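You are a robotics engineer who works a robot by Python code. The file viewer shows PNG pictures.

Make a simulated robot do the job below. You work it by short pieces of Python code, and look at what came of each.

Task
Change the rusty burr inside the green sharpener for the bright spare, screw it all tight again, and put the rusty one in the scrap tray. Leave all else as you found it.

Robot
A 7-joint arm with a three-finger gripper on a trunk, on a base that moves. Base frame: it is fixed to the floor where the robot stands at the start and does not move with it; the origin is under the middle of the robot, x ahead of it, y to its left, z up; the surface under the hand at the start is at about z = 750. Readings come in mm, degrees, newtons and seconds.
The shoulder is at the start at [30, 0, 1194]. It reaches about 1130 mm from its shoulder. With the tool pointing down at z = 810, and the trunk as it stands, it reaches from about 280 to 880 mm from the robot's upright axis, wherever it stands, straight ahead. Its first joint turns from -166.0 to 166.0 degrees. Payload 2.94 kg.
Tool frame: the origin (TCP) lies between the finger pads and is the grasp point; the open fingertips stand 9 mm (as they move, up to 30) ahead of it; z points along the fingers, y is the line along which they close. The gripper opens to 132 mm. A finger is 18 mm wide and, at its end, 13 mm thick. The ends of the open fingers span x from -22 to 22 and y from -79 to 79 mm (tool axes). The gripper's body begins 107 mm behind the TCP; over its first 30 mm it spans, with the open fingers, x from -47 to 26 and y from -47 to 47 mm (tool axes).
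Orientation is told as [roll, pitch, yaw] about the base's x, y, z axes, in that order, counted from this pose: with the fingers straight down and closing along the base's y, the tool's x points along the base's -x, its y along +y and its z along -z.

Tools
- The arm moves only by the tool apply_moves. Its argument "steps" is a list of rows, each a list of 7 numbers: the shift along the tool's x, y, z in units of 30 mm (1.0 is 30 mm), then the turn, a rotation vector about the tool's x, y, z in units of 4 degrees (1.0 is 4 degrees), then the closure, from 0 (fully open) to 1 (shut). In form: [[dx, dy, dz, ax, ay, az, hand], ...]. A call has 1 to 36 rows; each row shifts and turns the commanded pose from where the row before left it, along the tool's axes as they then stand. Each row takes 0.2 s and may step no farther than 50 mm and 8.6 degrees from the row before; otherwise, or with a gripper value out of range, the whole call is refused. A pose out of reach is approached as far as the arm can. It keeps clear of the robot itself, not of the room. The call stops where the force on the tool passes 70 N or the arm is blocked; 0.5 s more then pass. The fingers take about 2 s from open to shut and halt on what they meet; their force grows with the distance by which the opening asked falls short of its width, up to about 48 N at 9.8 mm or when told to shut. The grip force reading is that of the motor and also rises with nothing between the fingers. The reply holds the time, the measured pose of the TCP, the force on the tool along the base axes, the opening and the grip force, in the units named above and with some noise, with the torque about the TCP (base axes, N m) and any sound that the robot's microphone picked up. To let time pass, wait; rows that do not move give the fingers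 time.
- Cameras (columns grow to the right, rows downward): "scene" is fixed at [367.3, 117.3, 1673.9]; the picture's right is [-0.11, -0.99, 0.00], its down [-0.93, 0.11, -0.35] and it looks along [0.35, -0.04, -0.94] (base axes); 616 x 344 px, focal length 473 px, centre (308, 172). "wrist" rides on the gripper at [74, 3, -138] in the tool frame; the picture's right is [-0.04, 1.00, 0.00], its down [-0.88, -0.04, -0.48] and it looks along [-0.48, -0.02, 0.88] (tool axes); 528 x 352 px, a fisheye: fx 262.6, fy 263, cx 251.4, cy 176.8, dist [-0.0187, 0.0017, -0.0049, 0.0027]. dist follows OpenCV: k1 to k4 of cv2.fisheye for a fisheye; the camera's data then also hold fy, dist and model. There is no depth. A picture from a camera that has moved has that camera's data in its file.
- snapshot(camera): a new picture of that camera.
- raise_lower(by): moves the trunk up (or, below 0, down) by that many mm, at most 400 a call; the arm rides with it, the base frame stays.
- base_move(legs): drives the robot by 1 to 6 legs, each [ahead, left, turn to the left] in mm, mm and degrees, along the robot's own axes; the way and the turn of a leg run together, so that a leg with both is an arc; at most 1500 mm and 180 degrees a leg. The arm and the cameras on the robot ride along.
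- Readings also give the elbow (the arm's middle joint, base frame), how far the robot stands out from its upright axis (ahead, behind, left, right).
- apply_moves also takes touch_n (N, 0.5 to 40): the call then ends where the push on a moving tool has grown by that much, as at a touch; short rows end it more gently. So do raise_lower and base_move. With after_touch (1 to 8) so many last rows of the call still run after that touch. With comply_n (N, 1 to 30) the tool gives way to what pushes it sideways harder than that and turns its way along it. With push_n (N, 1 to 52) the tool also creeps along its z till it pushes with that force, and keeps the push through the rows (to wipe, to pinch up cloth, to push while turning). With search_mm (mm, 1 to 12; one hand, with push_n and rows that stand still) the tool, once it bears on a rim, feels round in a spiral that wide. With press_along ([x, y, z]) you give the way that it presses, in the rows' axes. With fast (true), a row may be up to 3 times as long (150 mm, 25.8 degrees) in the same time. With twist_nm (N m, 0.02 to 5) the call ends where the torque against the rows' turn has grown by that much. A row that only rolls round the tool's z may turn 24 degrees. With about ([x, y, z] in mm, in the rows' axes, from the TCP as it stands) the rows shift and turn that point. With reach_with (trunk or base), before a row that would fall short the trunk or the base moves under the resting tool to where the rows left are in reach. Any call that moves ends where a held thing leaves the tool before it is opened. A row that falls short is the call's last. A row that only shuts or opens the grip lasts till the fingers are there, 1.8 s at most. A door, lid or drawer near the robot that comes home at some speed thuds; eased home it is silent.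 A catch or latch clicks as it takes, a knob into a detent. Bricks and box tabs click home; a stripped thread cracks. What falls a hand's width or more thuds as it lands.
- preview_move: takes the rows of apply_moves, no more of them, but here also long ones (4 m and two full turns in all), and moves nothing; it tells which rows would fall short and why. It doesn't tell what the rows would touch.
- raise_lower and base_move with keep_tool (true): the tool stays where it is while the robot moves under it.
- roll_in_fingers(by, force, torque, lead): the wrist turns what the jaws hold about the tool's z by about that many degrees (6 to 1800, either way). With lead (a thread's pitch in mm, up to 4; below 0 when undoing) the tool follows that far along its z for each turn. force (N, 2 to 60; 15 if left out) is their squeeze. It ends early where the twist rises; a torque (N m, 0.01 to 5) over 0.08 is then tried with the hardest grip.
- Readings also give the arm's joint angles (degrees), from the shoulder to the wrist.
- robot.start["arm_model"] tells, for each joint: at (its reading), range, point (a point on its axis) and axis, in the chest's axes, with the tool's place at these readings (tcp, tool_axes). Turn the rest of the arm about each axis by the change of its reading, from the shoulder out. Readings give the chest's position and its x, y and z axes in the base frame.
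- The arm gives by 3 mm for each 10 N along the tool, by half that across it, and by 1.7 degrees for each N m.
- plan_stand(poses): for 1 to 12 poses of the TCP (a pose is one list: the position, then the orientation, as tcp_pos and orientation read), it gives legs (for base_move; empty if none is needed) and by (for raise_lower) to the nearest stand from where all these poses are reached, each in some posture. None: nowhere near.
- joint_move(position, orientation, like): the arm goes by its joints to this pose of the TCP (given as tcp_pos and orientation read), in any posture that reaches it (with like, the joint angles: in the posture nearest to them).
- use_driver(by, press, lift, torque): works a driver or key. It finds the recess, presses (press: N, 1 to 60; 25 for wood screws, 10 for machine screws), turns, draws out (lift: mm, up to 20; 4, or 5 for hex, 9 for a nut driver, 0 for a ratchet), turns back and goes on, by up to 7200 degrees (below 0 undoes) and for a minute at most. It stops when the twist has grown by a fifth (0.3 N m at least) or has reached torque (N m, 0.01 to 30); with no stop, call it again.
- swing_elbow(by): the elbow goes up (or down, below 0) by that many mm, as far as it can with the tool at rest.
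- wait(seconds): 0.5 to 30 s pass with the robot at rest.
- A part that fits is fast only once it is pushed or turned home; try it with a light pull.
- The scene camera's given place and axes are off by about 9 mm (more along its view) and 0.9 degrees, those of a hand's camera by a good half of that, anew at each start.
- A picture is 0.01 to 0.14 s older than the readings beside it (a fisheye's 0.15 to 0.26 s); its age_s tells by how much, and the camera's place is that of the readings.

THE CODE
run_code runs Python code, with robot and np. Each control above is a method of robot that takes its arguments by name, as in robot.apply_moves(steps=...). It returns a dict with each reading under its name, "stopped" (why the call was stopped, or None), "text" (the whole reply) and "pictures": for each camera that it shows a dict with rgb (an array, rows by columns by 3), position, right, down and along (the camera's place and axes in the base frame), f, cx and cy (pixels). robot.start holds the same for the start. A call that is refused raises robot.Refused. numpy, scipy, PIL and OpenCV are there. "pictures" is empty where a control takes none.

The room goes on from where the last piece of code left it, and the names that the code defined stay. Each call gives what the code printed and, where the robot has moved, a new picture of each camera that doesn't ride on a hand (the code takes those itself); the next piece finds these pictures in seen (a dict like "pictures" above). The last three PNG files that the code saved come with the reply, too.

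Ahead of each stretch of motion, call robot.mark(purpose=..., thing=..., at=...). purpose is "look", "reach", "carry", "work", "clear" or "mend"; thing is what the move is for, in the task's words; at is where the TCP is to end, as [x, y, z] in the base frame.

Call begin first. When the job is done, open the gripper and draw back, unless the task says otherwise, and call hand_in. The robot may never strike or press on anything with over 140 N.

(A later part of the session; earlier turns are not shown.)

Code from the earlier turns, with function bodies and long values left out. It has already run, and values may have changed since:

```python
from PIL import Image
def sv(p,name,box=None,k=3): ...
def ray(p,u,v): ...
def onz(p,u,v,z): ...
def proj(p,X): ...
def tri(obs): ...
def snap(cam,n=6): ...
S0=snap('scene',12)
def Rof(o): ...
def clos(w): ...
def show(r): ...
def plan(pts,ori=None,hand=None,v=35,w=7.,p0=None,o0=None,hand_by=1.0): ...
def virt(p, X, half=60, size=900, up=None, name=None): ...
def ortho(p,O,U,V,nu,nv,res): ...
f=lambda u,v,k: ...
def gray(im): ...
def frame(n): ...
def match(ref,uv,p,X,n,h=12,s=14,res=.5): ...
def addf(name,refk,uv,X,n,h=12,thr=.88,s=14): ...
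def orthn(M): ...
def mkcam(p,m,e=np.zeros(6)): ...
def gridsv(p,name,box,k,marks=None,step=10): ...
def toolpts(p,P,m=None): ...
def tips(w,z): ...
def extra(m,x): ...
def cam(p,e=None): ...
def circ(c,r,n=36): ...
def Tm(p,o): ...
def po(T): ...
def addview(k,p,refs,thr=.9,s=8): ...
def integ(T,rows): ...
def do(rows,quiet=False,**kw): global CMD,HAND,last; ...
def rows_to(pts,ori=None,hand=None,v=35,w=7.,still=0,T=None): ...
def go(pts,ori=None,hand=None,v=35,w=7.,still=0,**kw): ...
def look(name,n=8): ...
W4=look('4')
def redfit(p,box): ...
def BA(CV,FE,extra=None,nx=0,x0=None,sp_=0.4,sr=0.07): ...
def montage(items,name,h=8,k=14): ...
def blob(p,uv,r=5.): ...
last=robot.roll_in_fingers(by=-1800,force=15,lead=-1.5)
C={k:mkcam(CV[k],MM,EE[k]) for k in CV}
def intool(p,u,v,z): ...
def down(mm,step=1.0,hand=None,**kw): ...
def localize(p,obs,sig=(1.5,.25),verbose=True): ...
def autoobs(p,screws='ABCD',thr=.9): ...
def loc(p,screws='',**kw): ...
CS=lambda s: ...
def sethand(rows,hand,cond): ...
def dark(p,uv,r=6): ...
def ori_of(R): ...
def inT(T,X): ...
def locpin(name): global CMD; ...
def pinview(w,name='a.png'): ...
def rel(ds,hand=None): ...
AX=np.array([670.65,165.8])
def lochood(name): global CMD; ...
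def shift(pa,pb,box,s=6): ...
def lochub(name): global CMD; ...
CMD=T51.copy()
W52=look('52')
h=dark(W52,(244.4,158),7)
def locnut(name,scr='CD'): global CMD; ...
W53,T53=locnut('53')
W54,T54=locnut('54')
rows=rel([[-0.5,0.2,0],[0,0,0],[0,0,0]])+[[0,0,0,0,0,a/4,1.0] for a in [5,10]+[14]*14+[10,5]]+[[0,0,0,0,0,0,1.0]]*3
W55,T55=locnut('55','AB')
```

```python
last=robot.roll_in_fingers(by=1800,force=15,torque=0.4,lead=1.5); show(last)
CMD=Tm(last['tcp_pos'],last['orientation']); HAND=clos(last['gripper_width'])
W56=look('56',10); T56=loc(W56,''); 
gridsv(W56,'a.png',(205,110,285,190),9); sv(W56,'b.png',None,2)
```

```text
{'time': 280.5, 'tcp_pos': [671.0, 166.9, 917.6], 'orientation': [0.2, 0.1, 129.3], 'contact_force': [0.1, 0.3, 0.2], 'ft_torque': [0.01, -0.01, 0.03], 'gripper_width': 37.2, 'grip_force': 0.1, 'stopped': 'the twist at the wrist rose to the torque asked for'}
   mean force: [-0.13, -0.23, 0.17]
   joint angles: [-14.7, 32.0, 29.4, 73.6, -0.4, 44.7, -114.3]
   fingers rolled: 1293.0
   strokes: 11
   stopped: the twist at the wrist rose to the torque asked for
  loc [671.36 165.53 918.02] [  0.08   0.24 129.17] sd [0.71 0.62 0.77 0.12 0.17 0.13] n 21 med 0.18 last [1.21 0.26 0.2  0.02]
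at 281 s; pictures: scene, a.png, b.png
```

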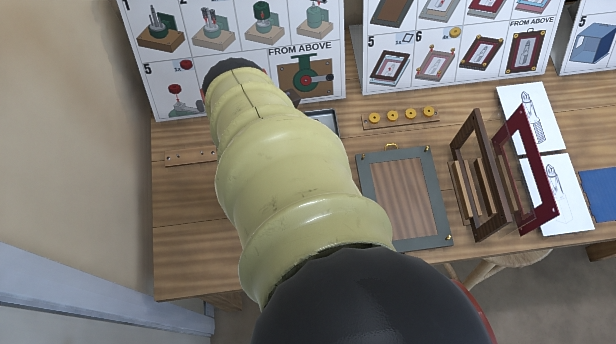

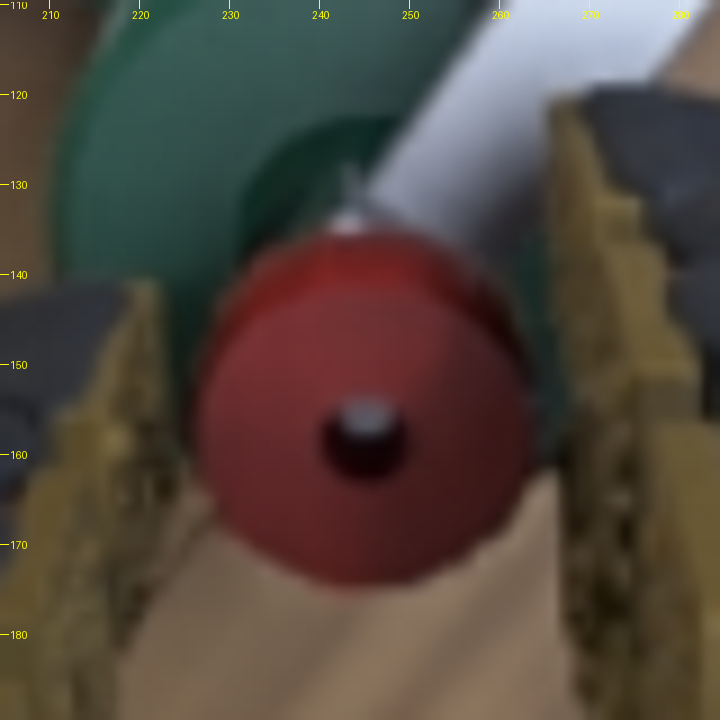

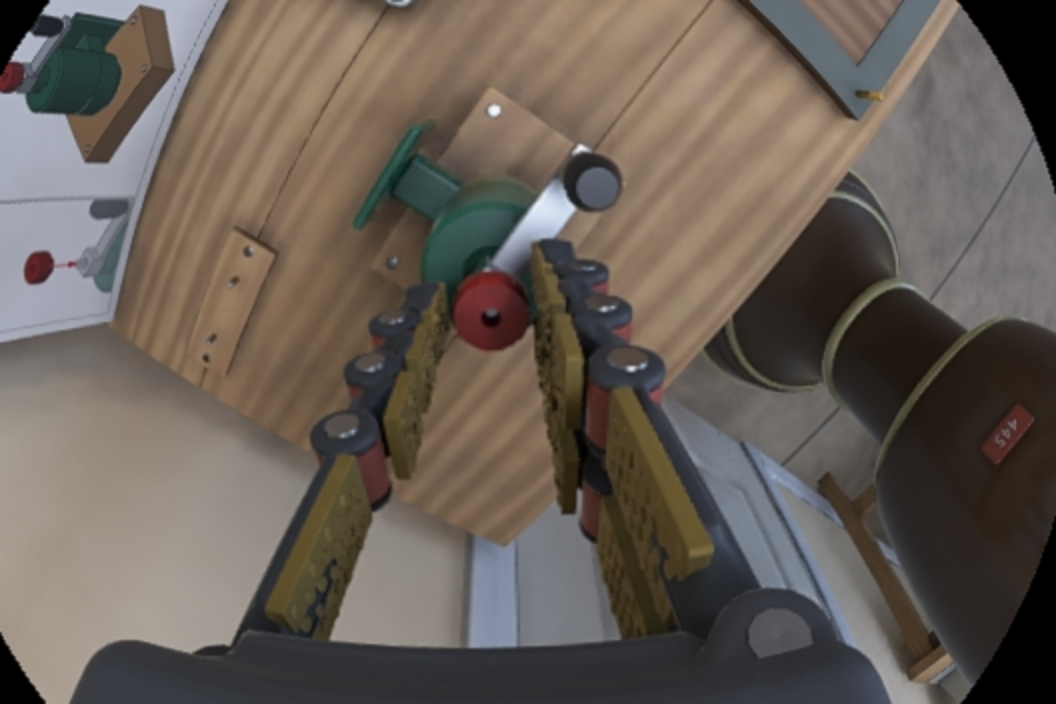

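```python
T56=loc(W56,'BD'); CMD=T56.copy()
for z in (896,897,898,899): print(onz(cam(W56),245.0,158.5,z),onz(C['4'],245.0,158.9,z))
print('knob',onz(cam(W56),596/2-.5,186/2-.5,902.3))
Image.fromarray(np.hstack([np.array(gridsv(w_,None,(222,130,268,180),15)) for w_ in (W4,W56)])).save('a.png')
print(last['text'])
```

```text
loc [670.79 165.88 918.18] [  0.06   0.32 129.06] sd [0.43 0.34 0.62 0.1  0.15 0.06] n 23 med 0.17 last [0.19 0.04 0.03 0.06]
[669.62 166.7  896.  ] [670.57 165.05 896.  ]
[669.87 166.31 897.  ] [670.62 165.51 897.  ]
[670.13 165.93 898.  ] [670.67 165.98 898.  ]
[670.38 165.55 899.  ] [670.71 166.45 899.  ]
knob [671.44 111.74 902.3 ]
time: 280.5
tcp_pos: [671.0, 166.9, 917.6]
orientation: [0.2, 0.1, 129.3]
contact_force: [0.1, 0.3, 0.2]
mean force: [-0.13, -0.23, 0.17]
ft_torque: [0.01, -0.01, 0.03]
gripper_width: 37.2
grip_force: 0.1
joint angles: [-14.7, 32.0, 29.4, 73.6, -0.4, 44.7, -114.3]
elbow: [355.2, 86.4, 1456.1]
trunk travel left (down, up): [-258.0, 282.0]
robot x, y, heading: [3.2, -1.2, 0.0]
stands out: [737.0, 270.0, 277.0, 270.0]
chest position: [7.5, 2.7, 1192.4]
chest axes: [[1.0, 0.0001, -0.0057], [-0.0001, 1.0, -0.0023], [0.0057, 0.0023, 1.0]]
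fingers rolled: 1293.0
strokes: 11
stopped: the twist at the wrist rose to the torque asked for
at 281 s; pictures: a.png
```

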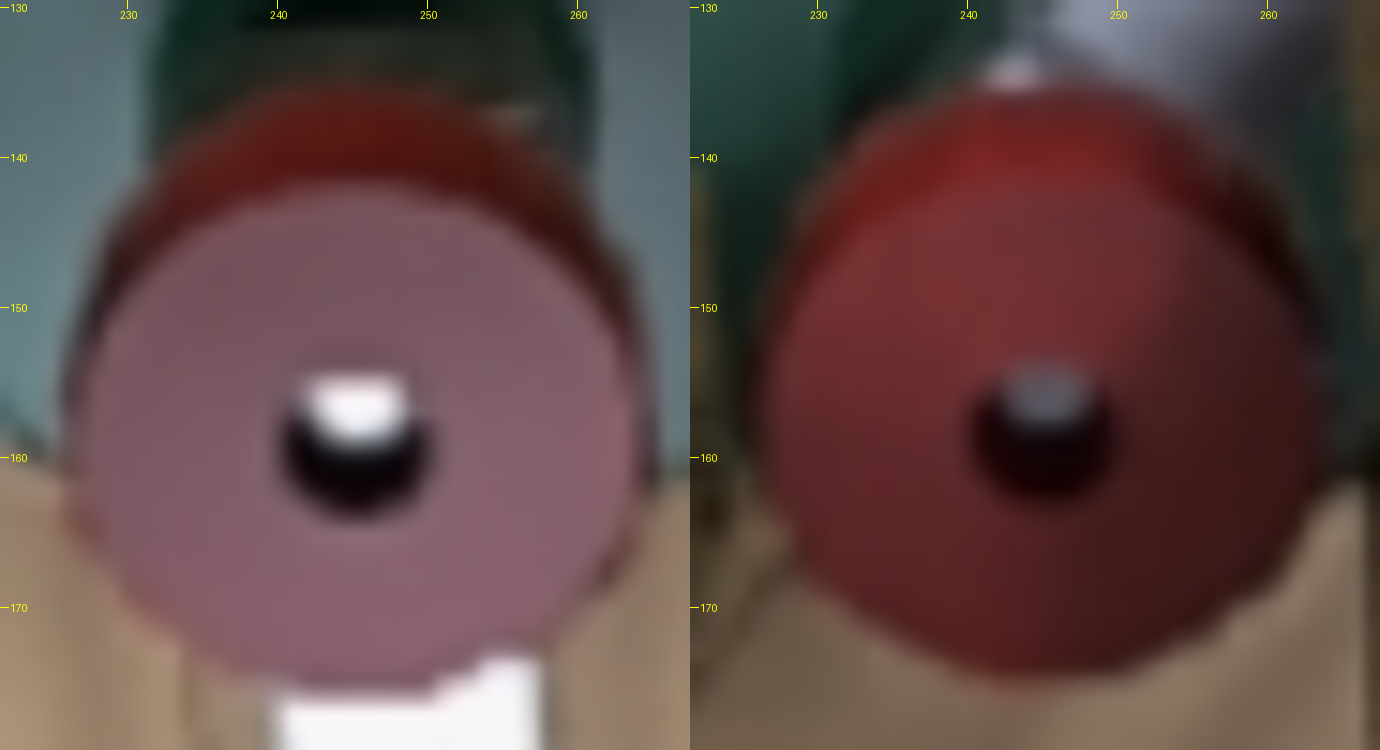

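```python
robot.mark(purpose='clear',thing='green sharpener',at=[560,0,1005])
rows=rows_to([[670.8,165.9,985],[560,0,1005]],[0,0,90],v=30,still=2)
do(sethand(rows,0.0,lambda p:p[2]>945))
S8=snap('scene',16)
print('nut',shift(S0,S8,(252,168,269,185),3),'hood',shift(S0,S8,(245,185,282,210),3),'knob',shift(S0,S8,(283,165,298,182),3),'screw',shift(S0,S8,(236,210,250,226),3))
Image.fromarray(np.hstack([np.array(gridsv(s_,None,(235,152,305,228),10)) for s_ in (S0,S8)])).save('a.png')
W57=look('57'); sv(W57,'b.png',None,2.5); sv(S8,'c.png',(140,90,400,290),5)
```

```text
{'time': 283.3, 'tcp_pos': [561.4, 0.2, 1003.4], 'orientation': [-0.1, -0.2, 90.2], 'contact_force': [0.0, 0.6, 0.8], 'ft_torque': [0.02, 0.01, 0.0], 'gripper_width': 131.9, 'grip_force': 0.1, 'stopped': None}
   mean force: [0.16, -0.47, -0.1]
   joint angles: [0.2, 9.0, 33.5, 95.1, 0.3, 42.1, -90.6]
   joints allow a turn about the tool's z of: [260.0, -80.0]
   read-cmd [ 1.4  0.2 -1.6]
nut (array([0., 0.]), 0.9755682349205017) hood (array([-0.12,  0.  ]), 0.9739484190940857) knob (array([-0.12,  0.  ]), 0.981322169303894) screw (array([0., 0.]), 0.9982295632362366)
at 283 s; pictures: scene, a.png, b.png, c.png
```

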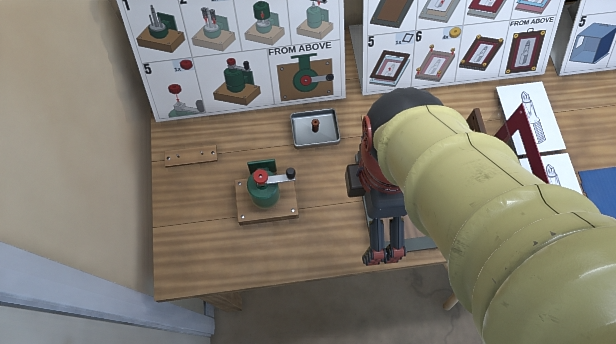

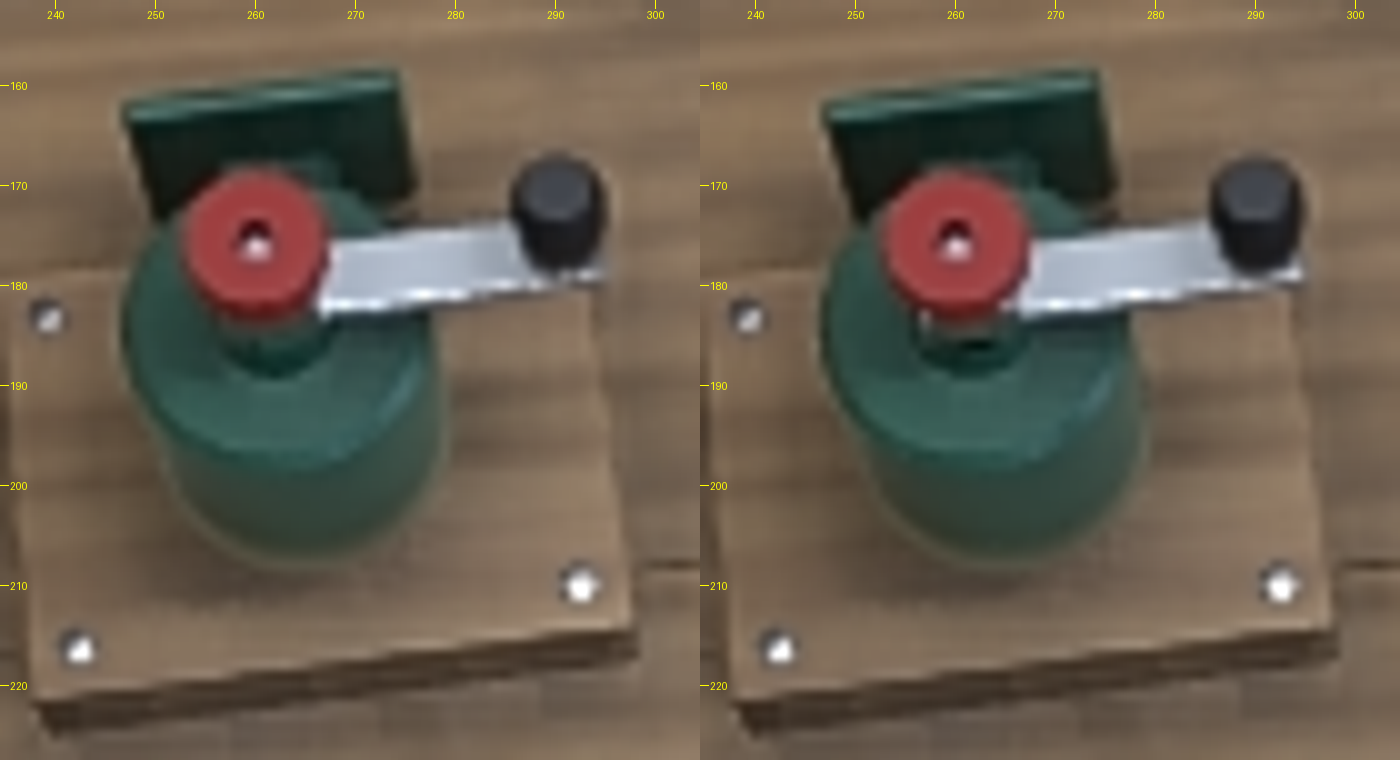

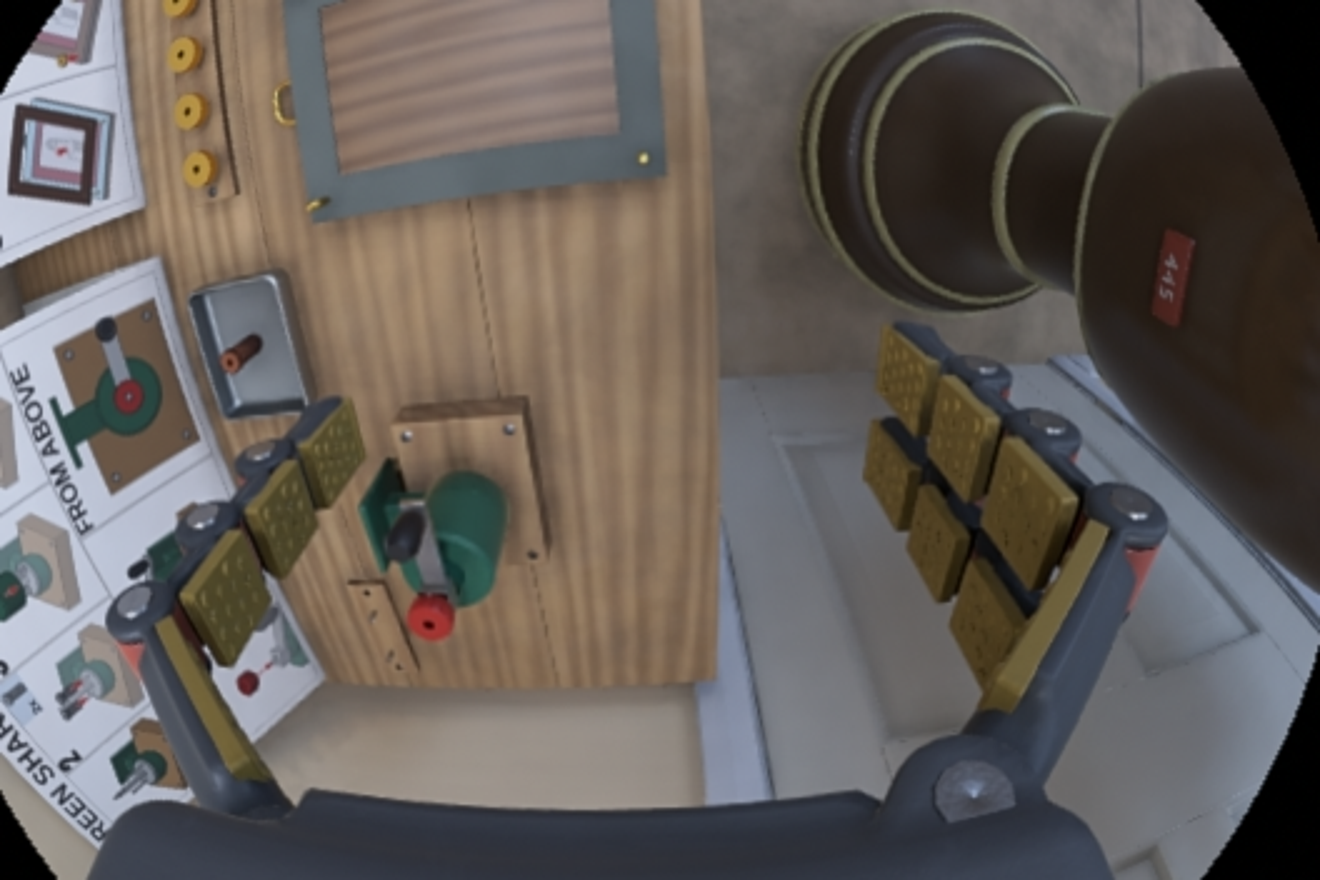

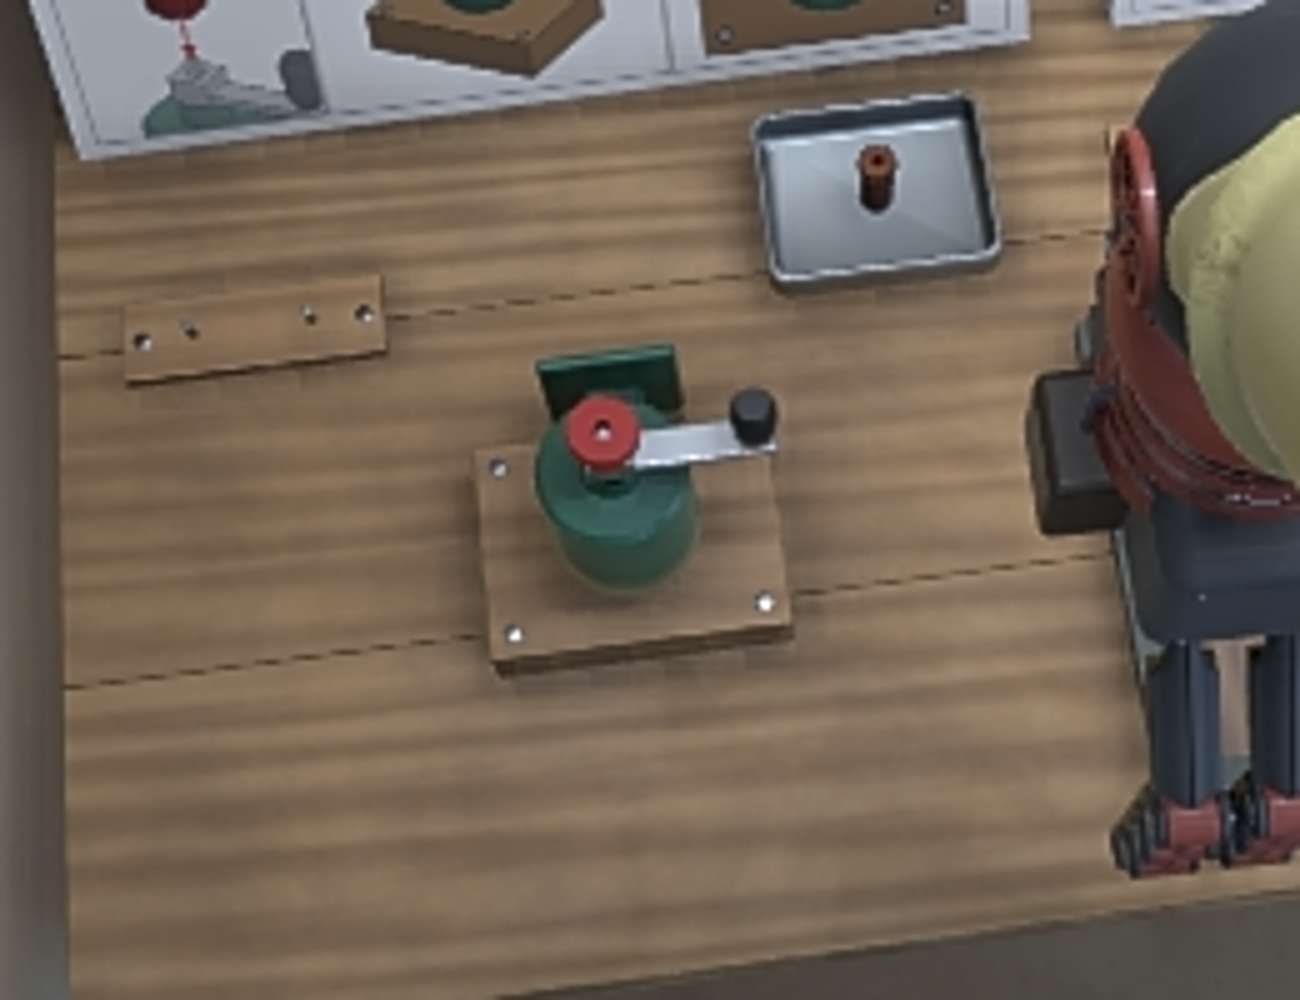

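Request:
hand_in()

```text
Handed in.
```

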